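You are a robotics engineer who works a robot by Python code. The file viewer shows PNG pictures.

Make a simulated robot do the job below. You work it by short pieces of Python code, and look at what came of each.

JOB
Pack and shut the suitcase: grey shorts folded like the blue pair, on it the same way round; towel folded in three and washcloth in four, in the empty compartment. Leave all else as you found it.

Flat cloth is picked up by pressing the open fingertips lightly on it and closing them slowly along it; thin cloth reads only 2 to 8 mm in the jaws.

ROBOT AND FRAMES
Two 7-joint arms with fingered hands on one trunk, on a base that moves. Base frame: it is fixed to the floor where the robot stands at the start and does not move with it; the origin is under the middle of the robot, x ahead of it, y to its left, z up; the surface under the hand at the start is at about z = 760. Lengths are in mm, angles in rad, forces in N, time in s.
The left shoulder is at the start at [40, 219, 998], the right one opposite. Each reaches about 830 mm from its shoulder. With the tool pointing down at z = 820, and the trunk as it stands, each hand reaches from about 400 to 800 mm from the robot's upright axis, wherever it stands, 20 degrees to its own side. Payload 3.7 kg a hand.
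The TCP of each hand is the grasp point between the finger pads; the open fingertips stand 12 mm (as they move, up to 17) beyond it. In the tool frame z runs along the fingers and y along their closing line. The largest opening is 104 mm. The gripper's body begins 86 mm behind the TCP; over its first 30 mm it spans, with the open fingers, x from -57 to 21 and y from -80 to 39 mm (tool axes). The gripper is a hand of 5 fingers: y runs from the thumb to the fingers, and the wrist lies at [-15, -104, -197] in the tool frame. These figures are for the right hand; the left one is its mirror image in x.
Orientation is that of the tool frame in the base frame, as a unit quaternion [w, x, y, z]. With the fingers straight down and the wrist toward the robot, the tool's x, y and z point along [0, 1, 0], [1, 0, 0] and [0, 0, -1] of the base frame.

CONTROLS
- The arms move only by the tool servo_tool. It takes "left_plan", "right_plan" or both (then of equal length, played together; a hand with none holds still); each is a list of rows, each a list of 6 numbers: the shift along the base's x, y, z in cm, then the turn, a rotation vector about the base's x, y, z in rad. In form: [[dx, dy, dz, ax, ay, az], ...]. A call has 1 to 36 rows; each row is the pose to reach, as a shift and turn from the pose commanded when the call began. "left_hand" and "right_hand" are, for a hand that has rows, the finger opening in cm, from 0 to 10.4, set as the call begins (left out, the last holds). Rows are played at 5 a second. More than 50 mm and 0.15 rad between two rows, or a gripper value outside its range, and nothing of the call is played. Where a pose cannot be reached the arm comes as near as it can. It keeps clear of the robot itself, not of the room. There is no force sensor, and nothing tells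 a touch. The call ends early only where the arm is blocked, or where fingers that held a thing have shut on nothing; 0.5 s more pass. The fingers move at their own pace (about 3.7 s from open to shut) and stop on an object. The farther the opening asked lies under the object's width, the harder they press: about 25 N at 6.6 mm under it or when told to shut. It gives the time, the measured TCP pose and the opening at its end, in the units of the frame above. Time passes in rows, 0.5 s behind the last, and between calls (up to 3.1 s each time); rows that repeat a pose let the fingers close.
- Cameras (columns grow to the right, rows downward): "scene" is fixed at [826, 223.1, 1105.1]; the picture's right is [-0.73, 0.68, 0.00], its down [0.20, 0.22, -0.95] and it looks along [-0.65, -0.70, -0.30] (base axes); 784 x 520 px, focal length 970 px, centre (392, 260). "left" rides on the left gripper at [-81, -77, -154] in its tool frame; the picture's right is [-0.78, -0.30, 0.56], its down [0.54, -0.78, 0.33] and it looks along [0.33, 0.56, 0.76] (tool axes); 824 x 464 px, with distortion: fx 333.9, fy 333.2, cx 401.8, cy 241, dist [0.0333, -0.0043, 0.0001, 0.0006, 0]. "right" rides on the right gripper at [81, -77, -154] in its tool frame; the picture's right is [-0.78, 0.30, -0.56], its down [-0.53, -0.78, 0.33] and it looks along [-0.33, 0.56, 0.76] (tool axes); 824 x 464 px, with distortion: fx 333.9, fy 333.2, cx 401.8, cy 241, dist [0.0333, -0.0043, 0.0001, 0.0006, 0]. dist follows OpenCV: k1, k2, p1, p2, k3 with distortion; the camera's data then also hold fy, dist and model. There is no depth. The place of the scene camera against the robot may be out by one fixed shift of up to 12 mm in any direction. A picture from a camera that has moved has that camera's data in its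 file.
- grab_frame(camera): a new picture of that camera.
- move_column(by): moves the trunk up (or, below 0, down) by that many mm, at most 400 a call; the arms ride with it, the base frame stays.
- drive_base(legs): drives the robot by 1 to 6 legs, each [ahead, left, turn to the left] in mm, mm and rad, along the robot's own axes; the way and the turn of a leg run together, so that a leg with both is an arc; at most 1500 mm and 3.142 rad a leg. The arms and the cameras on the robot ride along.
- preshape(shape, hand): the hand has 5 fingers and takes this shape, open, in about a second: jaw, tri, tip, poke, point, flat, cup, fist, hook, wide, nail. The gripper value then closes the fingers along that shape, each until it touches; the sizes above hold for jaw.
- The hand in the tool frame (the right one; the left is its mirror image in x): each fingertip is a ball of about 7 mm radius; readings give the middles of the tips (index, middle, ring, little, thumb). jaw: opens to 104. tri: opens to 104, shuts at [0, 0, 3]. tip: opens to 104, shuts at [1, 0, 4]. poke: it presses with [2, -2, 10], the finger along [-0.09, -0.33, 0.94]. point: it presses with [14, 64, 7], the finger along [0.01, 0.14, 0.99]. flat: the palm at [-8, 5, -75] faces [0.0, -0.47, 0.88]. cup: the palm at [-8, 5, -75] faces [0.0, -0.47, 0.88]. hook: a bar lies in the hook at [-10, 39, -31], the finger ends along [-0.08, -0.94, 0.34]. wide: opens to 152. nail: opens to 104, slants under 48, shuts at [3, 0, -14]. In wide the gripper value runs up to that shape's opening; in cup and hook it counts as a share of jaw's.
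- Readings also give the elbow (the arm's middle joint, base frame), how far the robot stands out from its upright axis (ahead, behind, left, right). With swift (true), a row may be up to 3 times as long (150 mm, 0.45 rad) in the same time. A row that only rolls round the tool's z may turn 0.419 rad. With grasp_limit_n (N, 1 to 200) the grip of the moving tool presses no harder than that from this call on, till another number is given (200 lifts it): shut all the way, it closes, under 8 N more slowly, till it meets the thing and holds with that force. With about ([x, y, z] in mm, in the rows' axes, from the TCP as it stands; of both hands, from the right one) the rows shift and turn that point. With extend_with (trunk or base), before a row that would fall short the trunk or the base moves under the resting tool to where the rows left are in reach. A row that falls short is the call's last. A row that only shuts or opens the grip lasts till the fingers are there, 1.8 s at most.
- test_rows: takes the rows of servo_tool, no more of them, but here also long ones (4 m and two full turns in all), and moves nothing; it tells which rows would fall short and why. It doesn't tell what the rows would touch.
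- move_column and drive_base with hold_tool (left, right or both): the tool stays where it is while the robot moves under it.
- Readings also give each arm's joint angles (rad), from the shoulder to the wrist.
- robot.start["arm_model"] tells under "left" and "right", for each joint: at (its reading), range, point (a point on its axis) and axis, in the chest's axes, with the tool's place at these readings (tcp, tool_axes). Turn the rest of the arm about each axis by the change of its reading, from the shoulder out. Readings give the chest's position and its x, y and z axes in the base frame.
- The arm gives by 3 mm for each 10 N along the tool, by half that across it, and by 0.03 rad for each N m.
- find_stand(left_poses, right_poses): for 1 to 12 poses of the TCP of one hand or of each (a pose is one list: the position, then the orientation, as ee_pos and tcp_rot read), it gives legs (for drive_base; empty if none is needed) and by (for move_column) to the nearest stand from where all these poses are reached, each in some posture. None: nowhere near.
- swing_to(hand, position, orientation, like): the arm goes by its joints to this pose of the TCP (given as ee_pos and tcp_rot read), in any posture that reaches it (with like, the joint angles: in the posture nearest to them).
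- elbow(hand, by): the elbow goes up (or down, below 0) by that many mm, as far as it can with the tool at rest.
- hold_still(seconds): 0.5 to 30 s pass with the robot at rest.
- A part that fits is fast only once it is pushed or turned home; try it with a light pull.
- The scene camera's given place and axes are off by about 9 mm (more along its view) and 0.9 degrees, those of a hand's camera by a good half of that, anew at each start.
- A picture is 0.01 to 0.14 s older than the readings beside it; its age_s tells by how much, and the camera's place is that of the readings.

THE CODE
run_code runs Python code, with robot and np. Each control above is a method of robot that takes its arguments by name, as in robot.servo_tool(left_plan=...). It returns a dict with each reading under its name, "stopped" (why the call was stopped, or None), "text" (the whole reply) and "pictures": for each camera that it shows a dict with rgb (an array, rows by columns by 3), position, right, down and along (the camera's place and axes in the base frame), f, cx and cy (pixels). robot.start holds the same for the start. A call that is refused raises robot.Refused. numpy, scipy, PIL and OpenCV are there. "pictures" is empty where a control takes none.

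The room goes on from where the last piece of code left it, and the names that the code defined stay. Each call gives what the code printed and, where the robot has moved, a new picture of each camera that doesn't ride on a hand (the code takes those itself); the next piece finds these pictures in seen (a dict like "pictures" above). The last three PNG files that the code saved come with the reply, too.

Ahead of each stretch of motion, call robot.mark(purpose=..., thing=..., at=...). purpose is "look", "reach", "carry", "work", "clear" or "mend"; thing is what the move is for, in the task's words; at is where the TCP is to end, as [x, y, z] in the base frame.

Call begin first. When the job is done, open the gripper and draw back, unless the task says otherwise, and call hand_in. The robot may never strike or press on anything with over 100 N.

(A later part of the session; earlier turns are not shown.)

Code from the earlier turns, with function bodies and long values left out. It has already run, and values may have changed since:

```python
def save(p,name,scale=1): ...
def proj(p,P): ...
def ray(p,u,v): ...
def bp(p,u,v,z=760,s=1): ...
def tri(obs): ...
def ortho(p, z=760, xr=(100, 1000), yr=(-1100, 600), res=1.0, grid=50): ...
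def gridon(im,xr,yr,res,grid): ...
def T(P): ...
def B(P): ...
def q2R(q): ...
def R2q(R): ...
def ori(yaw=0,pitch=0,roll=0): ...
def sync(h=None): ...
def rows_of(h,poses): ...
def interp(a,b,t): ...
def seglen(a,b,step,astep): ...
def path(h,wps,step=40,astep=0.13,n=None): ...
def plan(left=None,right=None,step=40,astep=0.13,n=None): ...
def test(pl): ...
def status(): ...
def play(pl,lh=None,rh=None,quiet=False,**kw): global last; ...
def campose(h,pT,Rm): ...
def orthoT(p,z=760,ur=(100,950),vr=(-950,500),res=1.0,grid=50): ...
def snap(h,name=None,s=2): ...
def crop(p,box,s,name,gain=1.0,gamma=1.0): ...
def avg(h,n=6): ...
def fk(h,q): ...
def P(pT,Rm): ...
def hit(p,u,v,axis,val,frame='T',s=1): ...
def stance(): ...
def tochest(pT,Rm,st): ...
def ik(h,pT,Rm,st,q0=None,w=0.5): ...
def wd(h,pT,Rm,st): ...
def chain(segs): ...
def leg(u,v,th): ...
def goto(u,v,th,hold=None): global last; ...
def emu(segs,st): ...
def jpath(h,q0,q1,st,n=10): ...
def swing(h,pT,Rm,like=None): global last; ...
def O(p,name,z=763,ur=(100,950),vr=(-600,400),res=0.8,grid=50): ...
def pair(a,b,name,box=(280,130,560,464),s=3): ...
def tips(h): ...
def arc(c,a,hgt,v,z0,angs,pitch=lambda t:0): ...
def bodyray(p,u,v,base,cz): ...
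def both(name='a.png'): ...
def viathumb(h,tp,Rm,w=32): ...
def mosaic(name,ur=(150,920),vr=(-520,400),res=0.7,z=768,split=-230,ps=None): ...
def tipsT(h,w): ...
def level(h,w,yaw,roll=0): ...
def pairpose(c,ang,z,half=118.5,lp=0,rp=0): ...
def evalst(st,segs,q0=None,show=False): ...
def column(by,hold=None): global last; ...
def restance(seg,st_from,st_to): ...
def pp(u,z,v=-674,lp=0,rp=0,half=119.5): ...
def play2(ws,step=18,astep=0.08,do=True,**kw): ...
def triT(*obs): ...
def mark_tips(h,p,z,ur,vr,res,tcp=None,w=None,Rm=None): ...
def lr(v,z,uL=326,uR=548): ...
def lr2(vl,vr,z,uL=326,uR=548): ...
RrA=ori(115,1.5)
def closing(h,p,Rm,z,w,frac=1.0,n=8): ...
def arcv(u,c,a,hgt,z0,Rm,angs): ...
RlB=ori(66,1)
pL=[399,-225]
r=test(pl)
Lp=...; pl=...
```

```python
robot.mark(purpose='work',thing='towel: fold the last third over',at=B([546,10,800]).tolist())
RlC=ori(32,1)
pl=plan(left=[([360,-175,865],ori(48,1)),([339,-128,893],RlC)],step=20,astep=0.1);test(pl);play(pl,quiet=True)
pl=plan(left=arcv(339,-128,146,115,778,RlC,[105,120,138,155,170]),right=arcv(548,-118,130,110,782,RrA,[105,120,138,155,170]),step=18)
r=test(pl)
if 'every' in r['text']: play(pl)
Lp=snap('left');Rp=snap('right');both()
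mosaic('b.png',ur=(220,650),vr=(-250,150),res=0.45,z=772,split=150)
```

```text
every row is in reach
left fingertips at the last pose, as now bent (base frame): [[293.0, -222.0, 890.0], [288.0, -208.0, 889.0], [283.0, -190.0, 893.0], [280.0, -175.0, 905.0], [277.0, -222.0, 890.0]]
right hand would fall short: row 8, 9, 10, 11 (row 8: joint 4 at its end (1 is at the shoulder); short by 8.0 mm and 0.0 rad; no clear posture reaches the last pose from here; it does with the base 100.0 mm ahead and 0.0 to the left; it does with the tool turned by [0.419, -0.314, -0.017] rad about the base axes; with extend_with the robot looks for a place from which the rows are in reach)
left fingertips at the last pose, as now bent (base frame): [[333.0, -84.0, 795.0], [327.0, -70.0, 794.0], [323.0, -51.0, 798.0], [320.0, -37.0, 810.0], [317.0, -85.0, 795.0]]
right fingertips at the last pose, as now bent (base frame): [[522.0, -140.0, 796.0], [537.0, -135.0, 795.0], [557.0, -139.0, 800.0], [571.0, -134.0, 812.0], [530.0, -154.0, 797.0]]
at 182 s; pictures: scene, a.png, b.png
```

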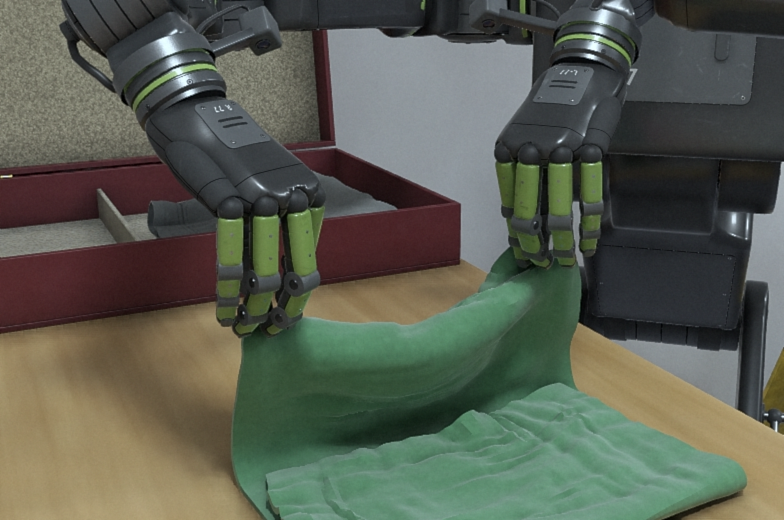

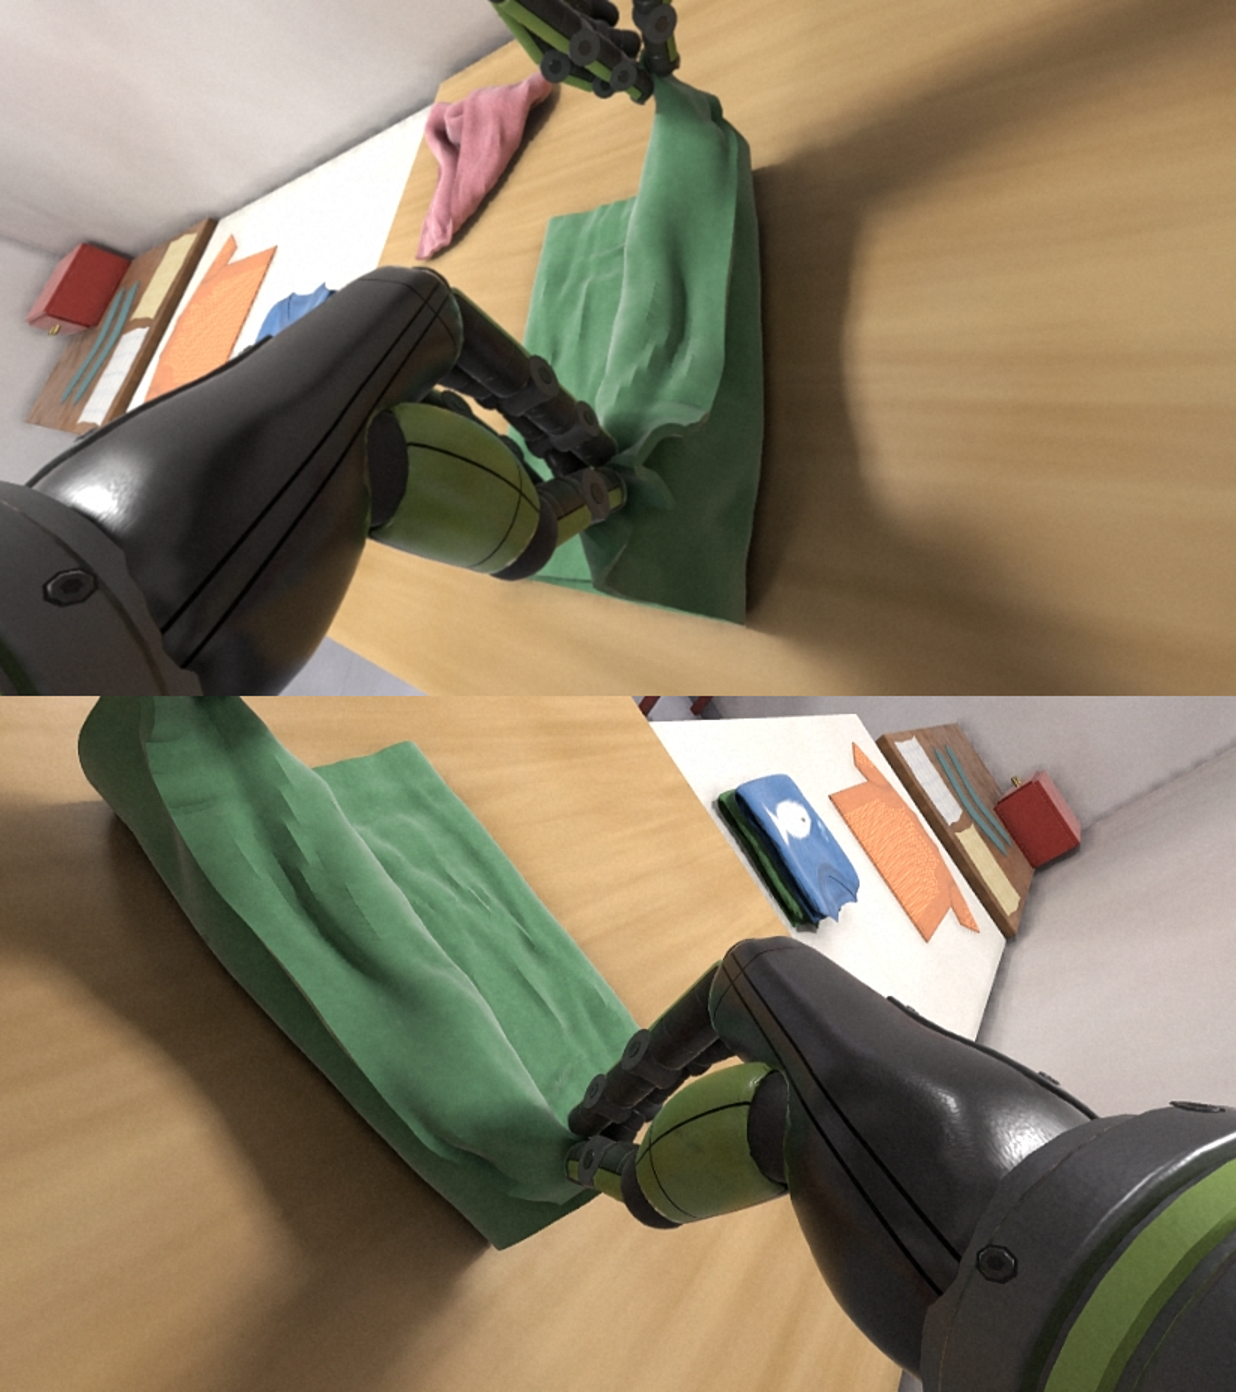

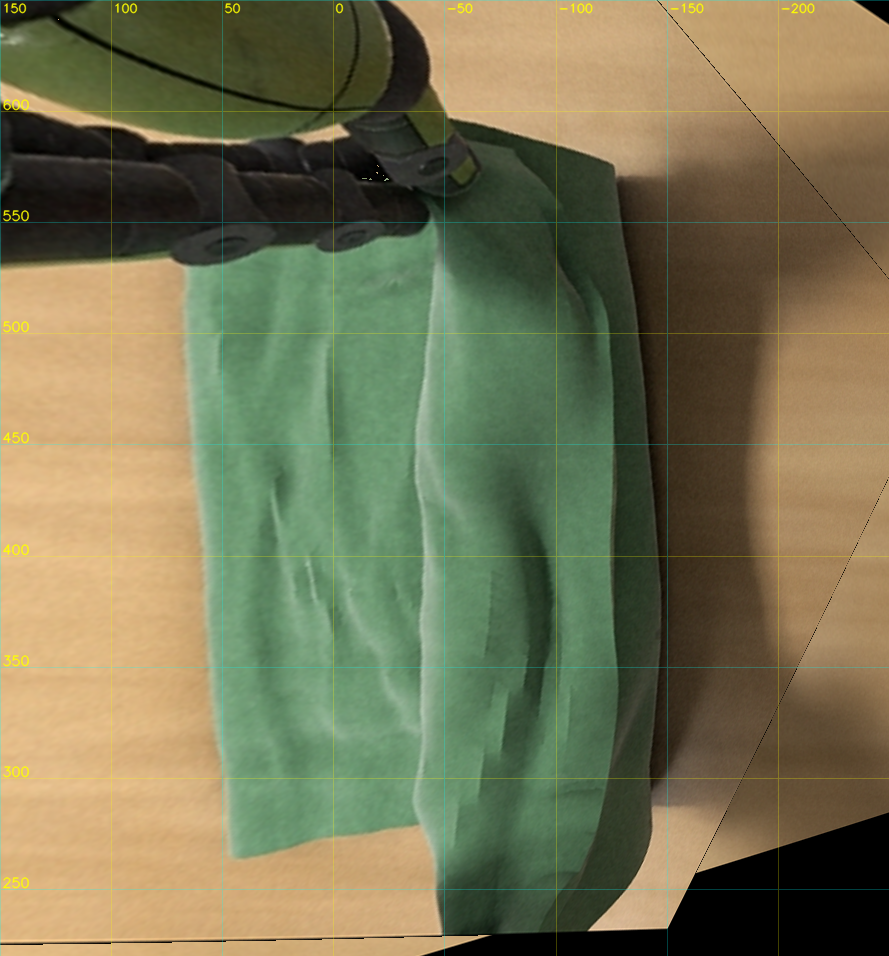

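```python
goto(-20,-255,45,hold='both')
RrC=ori(108,1.5);RlC=ori(38,1)
pl=plan(left=arcv(331,-128,146,115,778,RlC,[105,120,138,155,170]),right=arcv(548,-118,130,110,782,RrC,[105,120,138,155,170]),step=18)
r=test(pl)
if 'every' in r['text']: play(pl)
Lp=snap('left');Rp=snap('right');both()
mosaic('b.png',ur=(220,650),vr=(-250,150),res=0.45,z=775,split=150)
```

```text
stance [ -17.8 -260.3   44.5 1065.5] hands moved {'left': array([ 0.1, -2.3, -0.7]), 'right': array([-0.9, -3.2, -1.2])} None
left T [ 339.1 -130.3  892.3] err [0. 0. 0.] ang 0.000 w 0.0 q [1.59, -0.15, -1.51, 1.88, 0.95, -1.76, 1.73] elb [ 126.3   96.8 1073. ]
right T [ 546.6 -119.8  891.1] err [0. 0. 0.] ang 0.000 w 0.0 q [1.56, 1.12, -1.49, 1.51, 2.08, -1.2, -0.92] elb [ 470.7 -472.9 1066.1]
t 185.8 stopped None base [-89.3, -245.1, 0.496] chest [-85.6, -244.2, 1065.5]
every row is in reach
left fingertips at the last pose, as now bent (base frame): [[325.0, -81.0, 795.0], [318.0, -68.0, 794.0], [312.0, -50.0, 798.0], [307.0, -36.0, 810.0], [310.0, -84.0, 796.0]]
right fingertips at the last pose, as now bent (base frame): [[523.0, -139.0, 797.0], [538.0, -136.0, 796.0], [557.0, -142.0, 801.0], [572.0, -138.0, 813.0], [529.0, -153.0, 798.0]]
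left T [331.   16.3 798.8] err [-0.   0.5  0.8] ang 0.002 w 0.0 q [1.46, 0.22, -1.7, 1.91, 0.75, -1.5, 1.65] elb [  43.4  181.1 1030.1]
right T [547.5  10.6 800.7] err [-0.5  0.5 -0.4] ang 0.003 w 0.0 q [1.42, 0.75, -1.54, 1.21, 1.97, -0.95, -0.82] elb [ 479.2 -358.4 1030.1]
t 189.2 stopped None base [-89.3, -245.2, 0.496] chest [-85.4, -242.6, 1066.0]
at 189 s; pictures: scene, a.png, b.png
```

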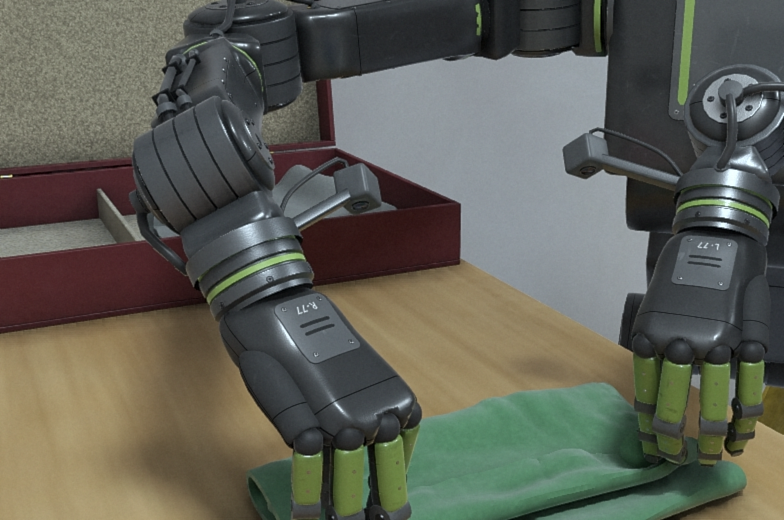

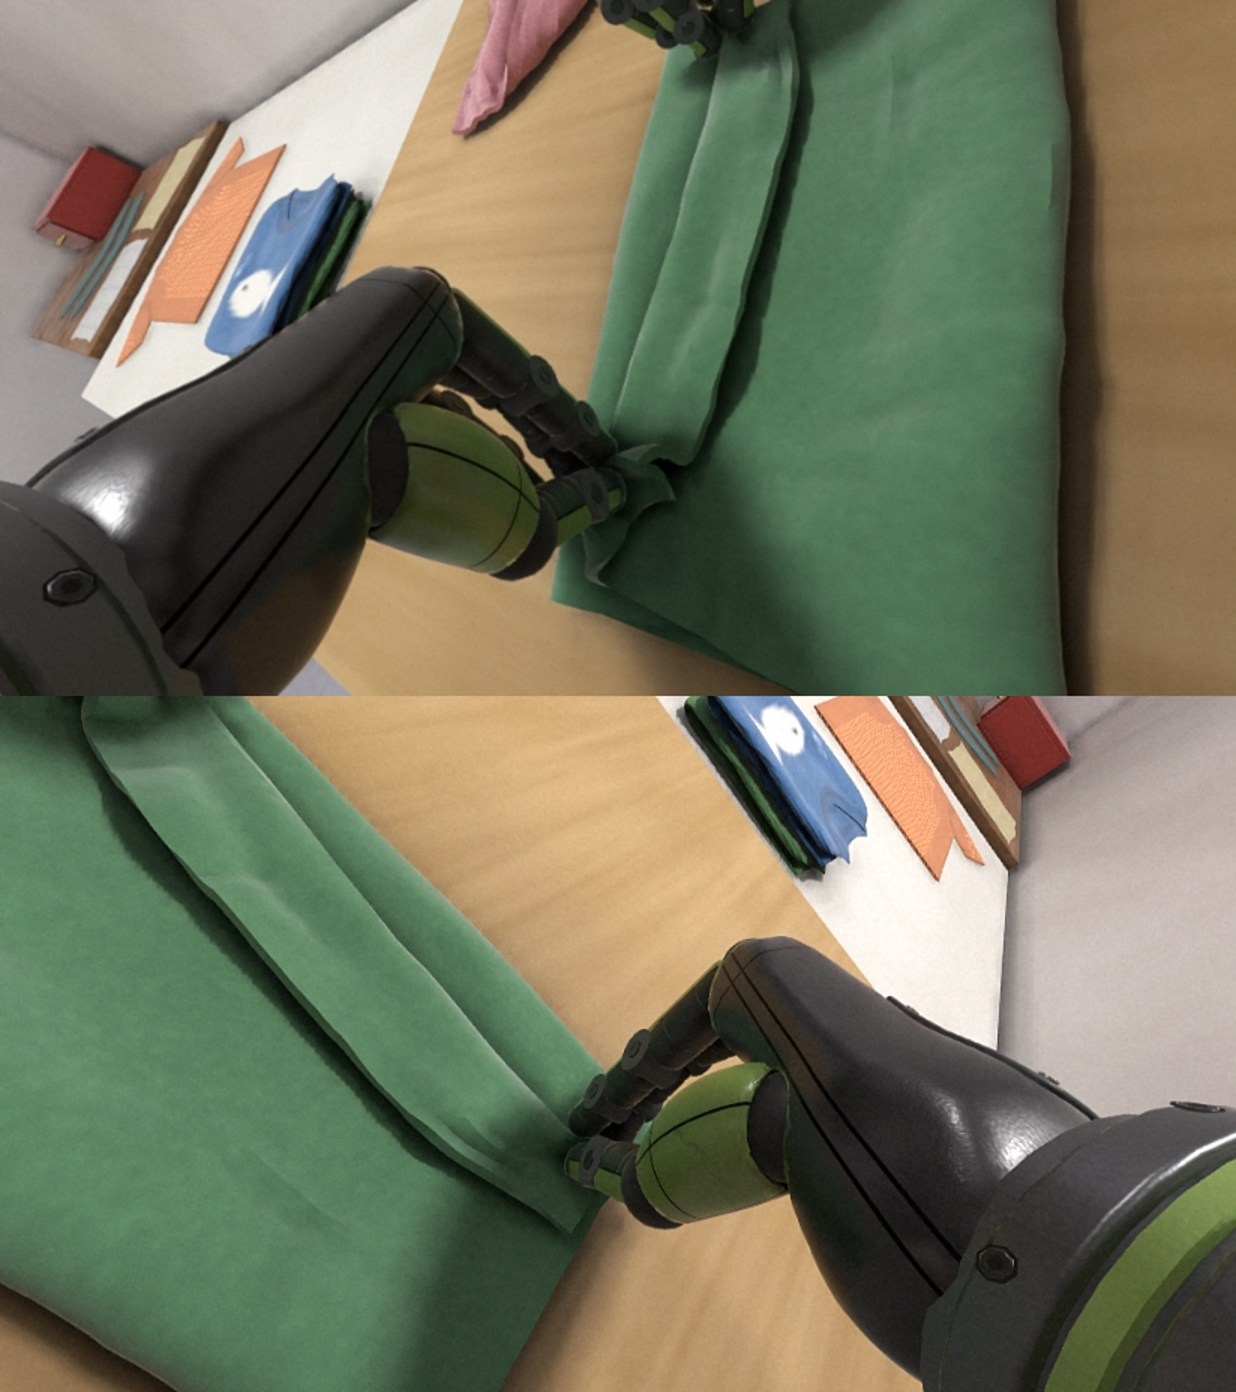

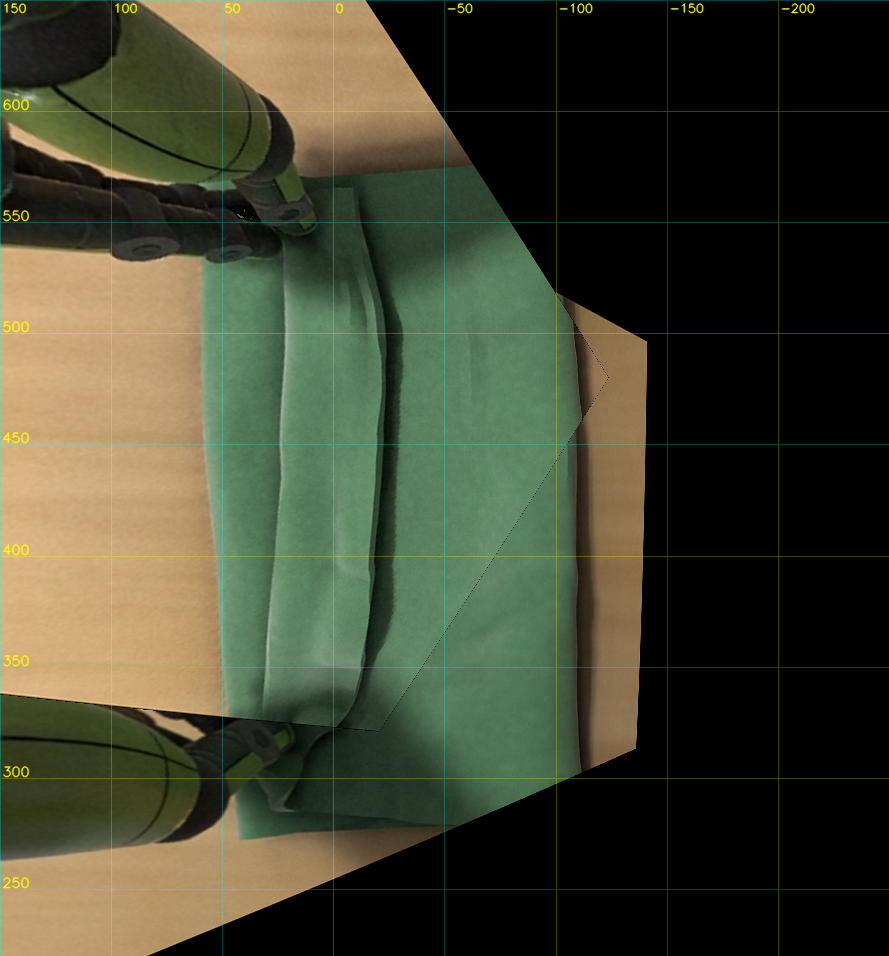

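```python
ws=[dict(left=([330,6,792],RlC),right=([548,7,795],RrC))]
play2(ws,step=6,quiet=True)
robot.mark(purpose='clear',thing='towel',at=B([548,60,880]).tolist())
pl={'left':[(B([330,6+6*i/6,792+1*i/6]),RlC) for i in range(1,7)],'right':[(B([548,7+10*i/6,795+1*i/6]),RrC) for i in range(1,7)]}
play(pl,lh=40,rh=40,quiet=True)
ws=[dict(left=([326,55,796],ori(45,6)),right=([548,65,799],ori(100,6))),dict(left=([320,72,825],ori(55,4)),right=([548,80,828],ori(92,4))),
    dict(left=([305,40,880],ori(80,1)),right=([548,45,884],ori(75,1.5)))]
play2(ws,step=14,astep=0.1)
Lp=avg('left',2);Rp=avg('right',2);both()
mosaic('b.png',ur=(220,650),vr=(-250,150),res=0.45,z=778,split=150)
```

```text
every row is in reach
left fingertips at the last pose, as now bent (base frame): [[321.0, -91.0, 789.0], [314.0, -77.0, 788.0], [309.0, -59.0, 792.0], [304.0, -45.0, 804.0], [306.0, -92.0, 790.0]]
right fingertips at the last pose, as now bent (base frame): [[522.0, -141.0, 791.0], [537.0, -139.0, 790.0], [556.0, -144.0, 795.0], [571.0, -141.0, 807.0], [529.0, -156.0, 792.0]]
every row is in reach
left fingertips at the last pose, as now bent (base frame): [[322.0, -24.0, 877.0], [306.0, -16.0, 877.0], [291.0, -9.0, 880.0], [280.0, 0.0, 893.0], [292.0, -70.0, 877.0]]
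right fingertips at the last pose, as now bent (base frame): [[548.0, -82.0, 881.0], [562.0, -90.0, 881.0], [577.0, -98.0, 885.0], [590.0, -106.0, 897.0], [524.0, -132.0, 880.0]]
left T [304.9  40.7 880.5] err [-0.1  0.7  0.5] ang 0.003 w 40.0 q [1.72, 0.09, -1.68, 1.8, 1.19, -1.89, 2.25] elb [  75.4  153.7 1111. ]
right T [548.3  45.5 884. ] err [0.3 0.5 0. ] ang 0.004 w 40.0 q [1.73, 0.73, -1.77, 1.43, 1.58, -0.83, 0.2] elb [ 478.6 -353.1 1101. ]
t 194.5 stopped None base [-89.3, -245.2, 0.496] chest [-85.5, -242.9, 1065.6]
at 195 s; pictures: scene, a.png, b.png
```

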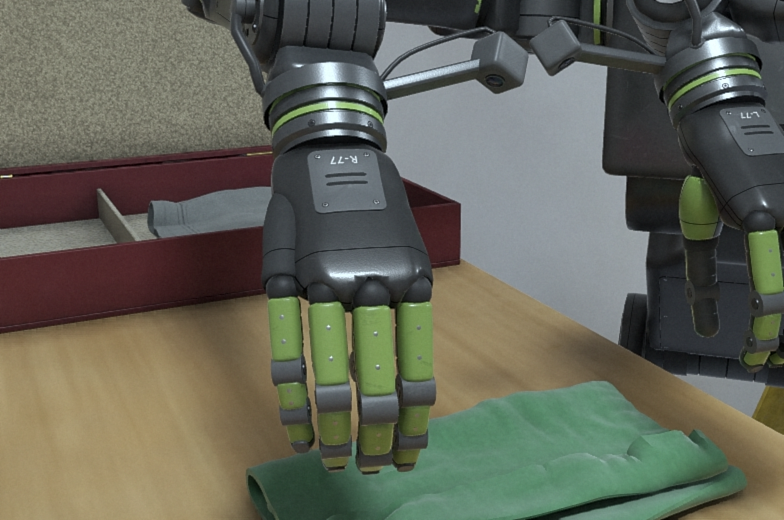

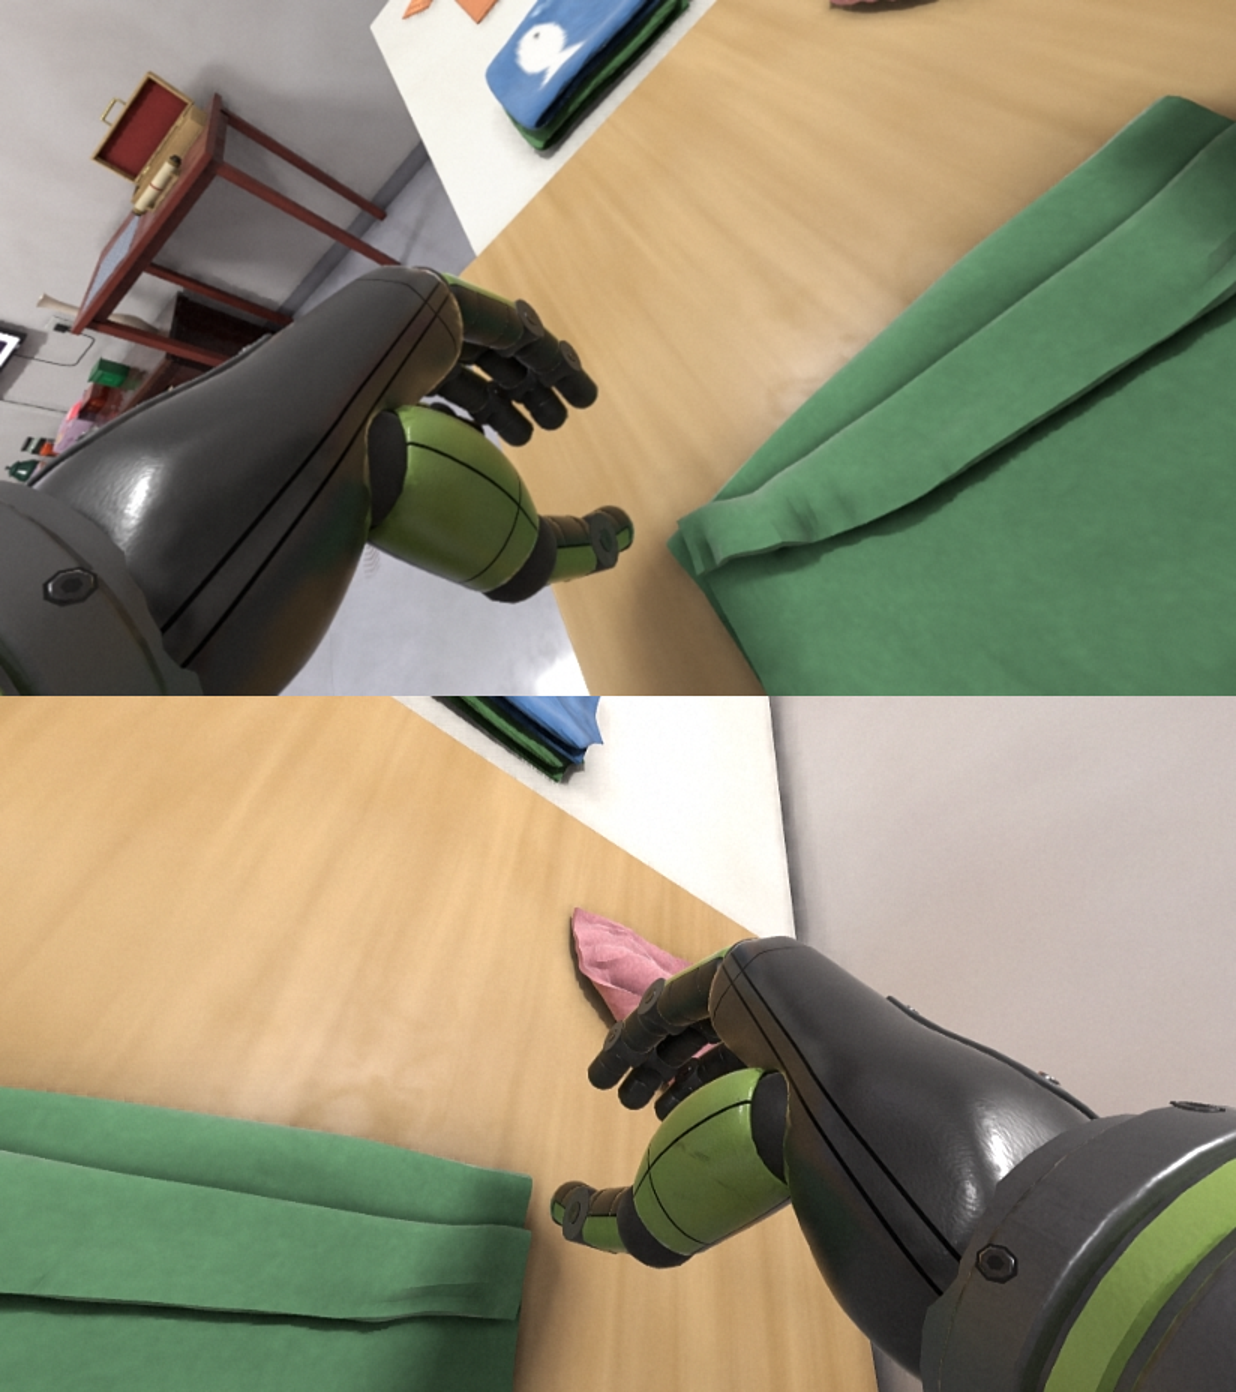

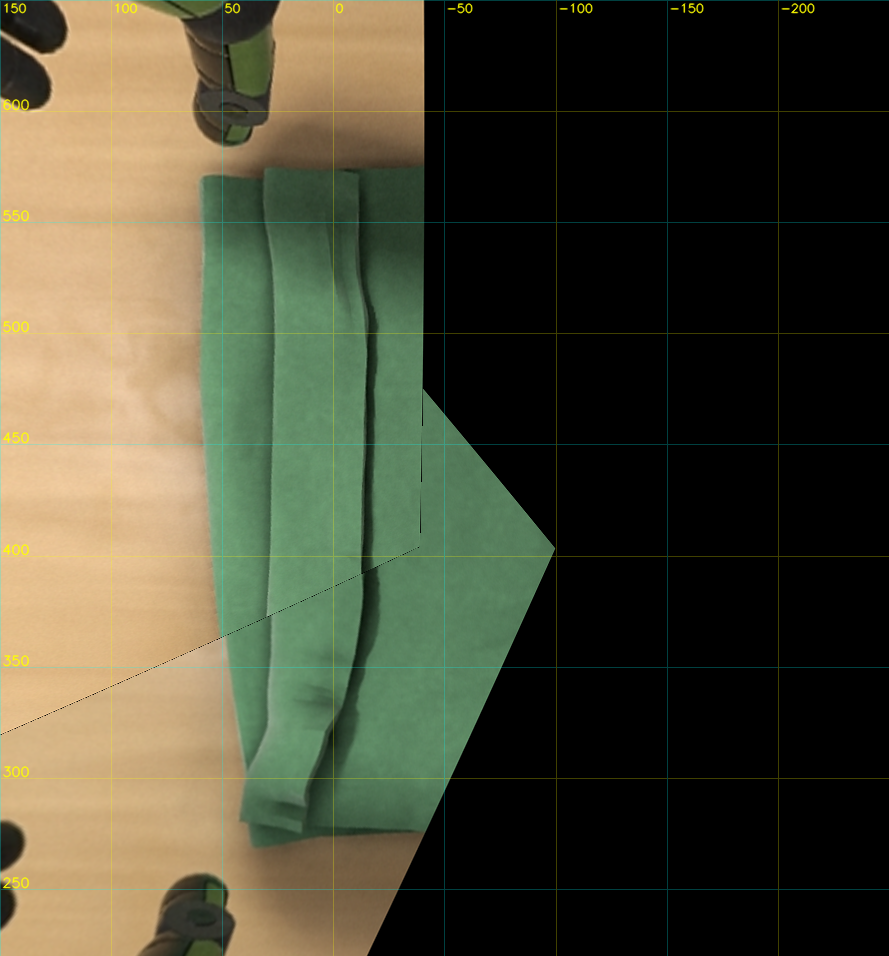

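```python
def spreadpose(h,th,yaw,w,rise=3.5):
    "pose with the thumb tip at th and the fingertips 'rise' higher"
    Rm=ori(yaw,np.degrees(np.arcsin((rise+1)/(w+15))))
    return (np.array(viathumb(h,th,Rm,w)),Rm)
robot.mark(purpose='mend',thing='towel: stroke the curled edge flat',at=B([530,10,785]).tolist())
thL=np.array([318,-56,774.5]);thR=np.array([535,-58,781.]);yL,yR=66,98
ws=[dict(left=spreadpose('left',thL+[0,15,50],yL,14),right=spreadpose('right',thR+[0,15,50],yR,14))]
pl=plan(left=[ws[0]['left']],right=[ws[0]['right']],step=18,astep=0.09)
for dz_ in(25,10,3,0):
    for h,th,y in(('left',thL,yL),('right',thR,yR)):
        p,Rm=spreadpose(h,th+[0,0,dz_],y,14);pl[h].append((B(p),Rm))
r=test(pl)
if 'every' in r['text']:
    play(pl,lh=14,rh=14);print(tips('left'),tips('right'))
    Lp=snap('left');Rp=snap('right');pair(Lp,Rp,'a.png')
```

```text
every row is in reach
left fingertips at the last pose, as now bent (base frame): [[321.0, -114.0, 780.0], [308.0, -103.0, 780.0], [295.0, -92.0, 783.0], [285.0, -82.0, 796.0], [282.0, -151.0, 773.0]]
right fingertips at the last pose, as now bent (base frame): [[498.0, -162.0, 786.0], [514.0, -164.0, 786.0], [530.0, -166.0, 790.0], [546.0, -169.0, 802.0], [496.0, -216.0, 779.0]]
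left T [323.5 -42.3 780.8] err [-0.1  1.   1.1] ang 0.004 w 15.7 q [1.33, -0.12, -1.73, 1.76, 0.67, -2.0, 2.17] elb [113.2  98.2 988.1]
right T [532.8 -43.7 787.2] err [-0.3  0.6  1. ] ang 0.003 w 13.3 q [1.4, 1.03, -1.65, 1.56, 1.95, -0.63, -0.66] elb [ 475.4 -445.5 1035. ]
t 196.8 stopped None base [-89.3, -245.2, 0.496] chest [-85.8, -243.6, 1066.0]
[[335.4 -31.8 779. ]
 [319.  -24.8 779. ]
 [303.9 -18.1 783.3]
 [291.  -13.  794.7]
 [317.7 -55.3 776.8]] [[524.7 -29.4 786.2]
 [541.9 -28.1 785.3]
 [558.  -25.1 790. ]
 [572.2 -23.4 801.9]
 [535.2 -57.9 782.6]]
at 197 s; pictures: scene, a.png
```

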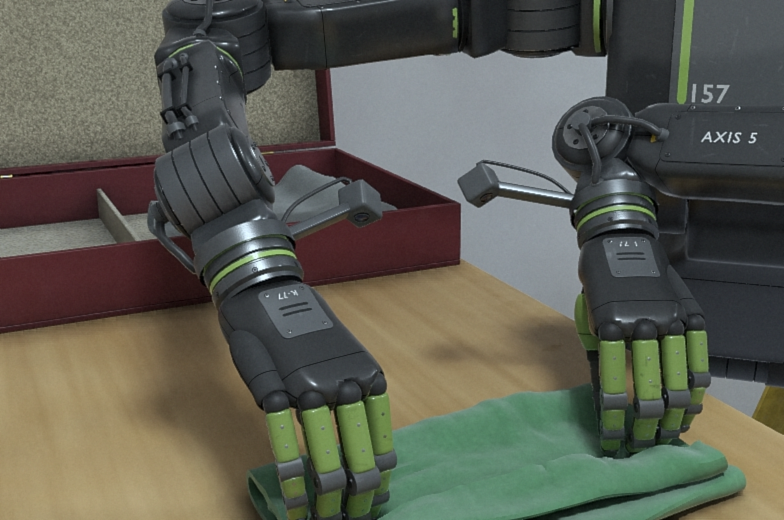

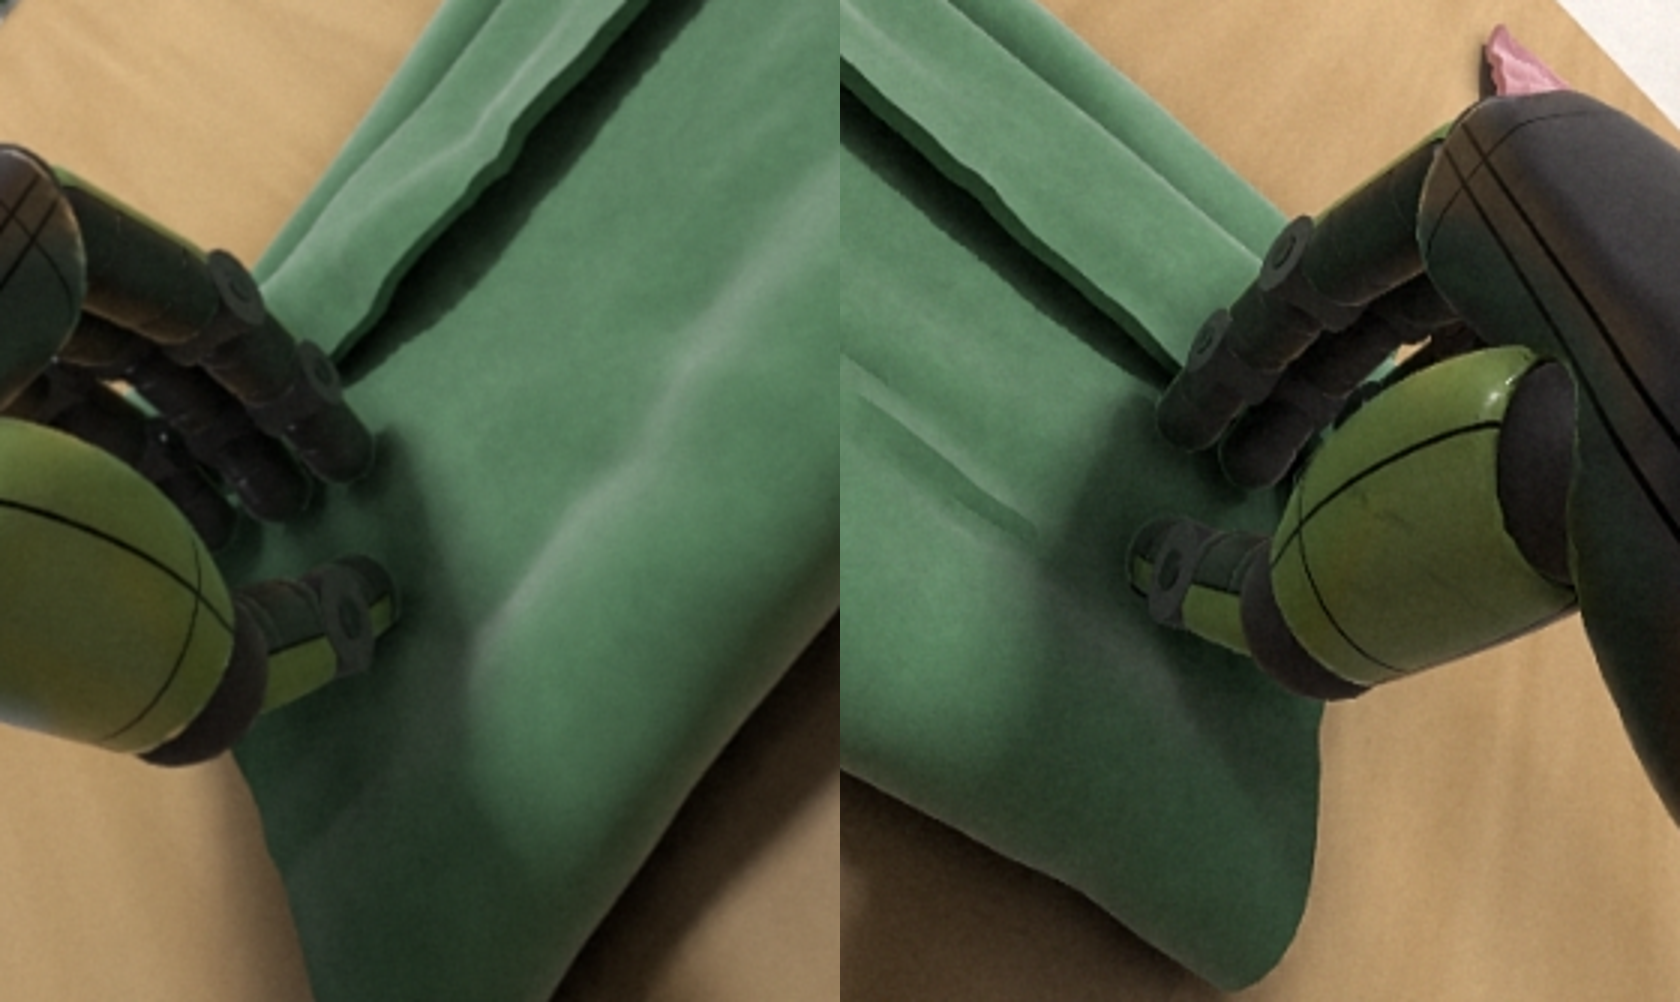

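```python
pl={'left':[],'right':[]}
for i in range(1,18):
    w=min(104,14+5.6*i)
    for h,th,y in(('left',thL,yL),('right',thR,yR)):
        p,Rm=spreadpose(h,th,y,w);pl[h].append((B(p),Rm))
for d in([0,2,12],[0,6,35],[0,10,65]):
    for h,th,y in(('left',thL,yL),('right',thR,yR)):
        p,Rm=spreadpose(h,th+d,y,104);pl[h].append((B(p),Rm))
r=test(pl)
if 'every' in r['text']:
    play(pl,lh=104,rh=104)
    Lp=avg('left',2);Rp=avg('right',2);both()
    mosaic('b.png',ur=(220,650),vr=(-250,150),res=0.45,z=778,split=150)
```

```text
every row is in reach
left fingertips at the last pose, as now bent (base frame): [[345.0, -79.0, 841.0], [332.0, -68.0, 841.0], [319.0, -57.0, 845.0], [309.0, -47.0, 857.0], [322.0, -98.0, 842.0]]
right fingertips at the last pose, as now bent (base frame): [[505.0, -120.0, 848.0], [522.0, -122.0, 848.0], [539.0, -124.0, 852.0], [553.0, -124.0, 864.0], [507.0, -150.0, 848.0]]
left T [342.1   8.8 845.2] err [-0.1  0.6  0.5] ang 0.004 w 100.0 q [1.57, 0.02, -1.66, 1.74, 0.96, -1.82, 2.05] elb [  94.1  138.4 1065. ]
right T [525.9  11.2 851.1] err [-0.8  0.4 -0.1] ang 0.006 w 102.9 q [1.59, 0.83, -1.67, 1.44, 1.87, -0.85, -0.44] elb [ 482.5 -381.1 1069.2]
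t 201.3 stopped None base [-89.4, -245.2, 0.496] chest [-85.8, -242.9, 1066.1]
at 201 s; pictures: scene, a.png, b.png
```

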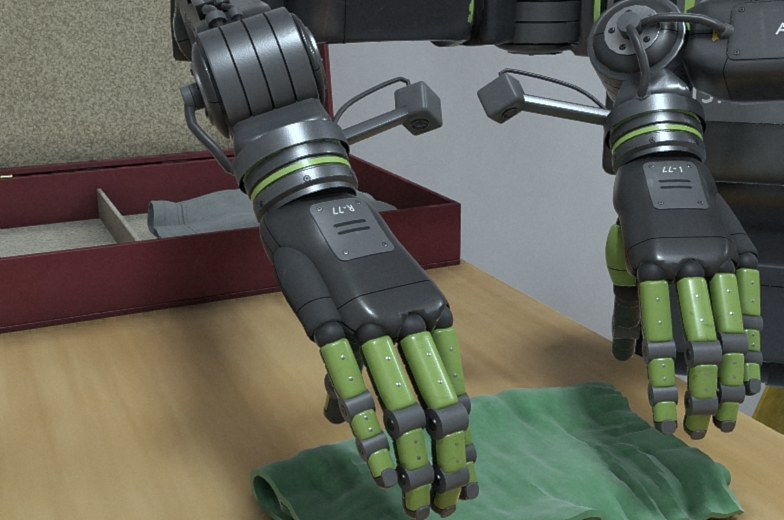

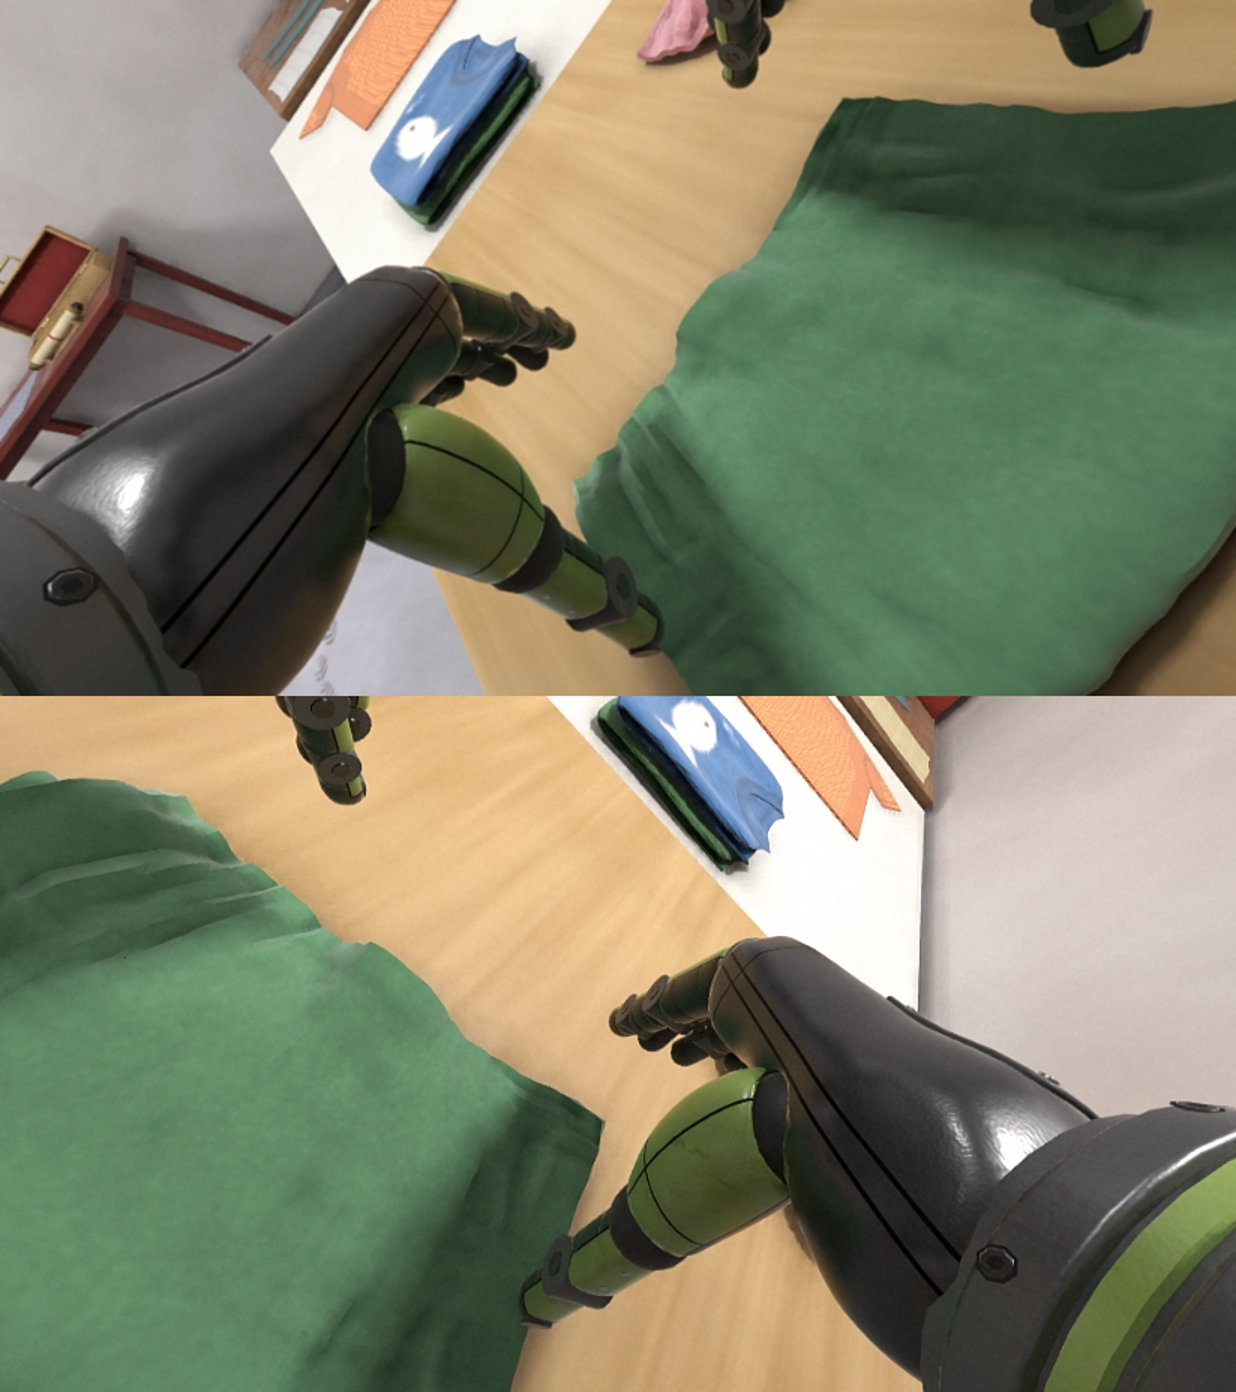

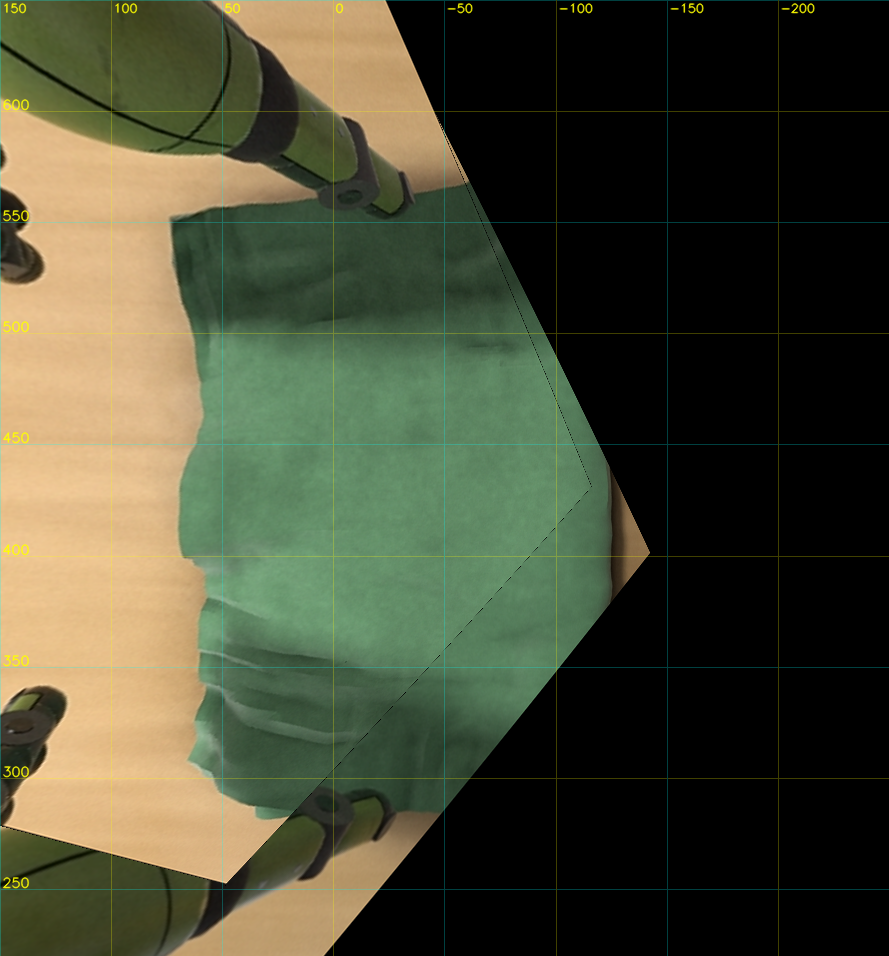

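```python
robot.mark(purpose='reach',thing='towel (folded)',at=B([524,14,782]).tolist())
RlD=ori(5,1);RrD=ori(28,1.5);pL=[323,18];pR=[524,15]
pl=plan(left=[([322,18,835],RlD)],right=[([524,15,838],RrD)],step=20,astep=0.13)
for zl,zr in((812,816),(795,800),(783,789),(774,780)):
    pl['left'].append((B(pL+[zl]),RlD));pl['right'].append((B(pR+[zr]),RrD))
r=test(pl)
if 'every' in r['text']:
    play(pl,lh=52,rh=52);print(tips('left'),tips('right'))
    Lp=snap('left');Rp=snap('right');pair(Lp,Rp,'a.png')
```

```text
every row is in reach
left fingertips at the last pose, as now bent (base frame): [[372.0, -89.0, 772.0], [376.0, -72.0, 771.0], [379.0, -55.0, 774.0], [378.0, -40.0, 793.0], [258.0, -60.0, 771.0]]
right fingertips at the last pose, as now bent (base frame): [[561.0, -113.0, 777.0], [567.0, -129.0, 777.0], [572.0, -145.0, 781.0], [571.0, -161.0, 800.0], [450.0, -142.0, 776.0]]
left T [323.2  18.6 777.3] err [0.2 0.6 3.3] ang 0.002 w 51.3 q [1.5, 0.4, -1.8, 1.93, 0.81, -0.98, 1.11] elb [  -3.7  211.3 1038.2]
right T [523.4  15.7 783. ] err [-0.6  0.7  3. ] ang 0.006 w 51.9 q [1.61, 0.65, -1.9, 1.67, 0.86, -1.16, 1.56] elb [ 476.8 -325.5 1069. ]
t 204.6 stopped None base [-89.4, -245.2, 0.496] chest [-87.1, -242.4, 1065.1]
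[[355.2  15.3 773.8]
 [356.   32.2 774.5]
 [354.7  49.1 778.6]
 [354.1  63.  790.4]
 [290.9  15.3 773.7]] [[550.1  37.3 779.4]
 [558.   21.7 779.9]
 [566.2   6.9 783.5]
 [574.7  -6.  795.7]
 [494.5  -1.  779.3]]
at 205 s; pictures: scene, a.png
```

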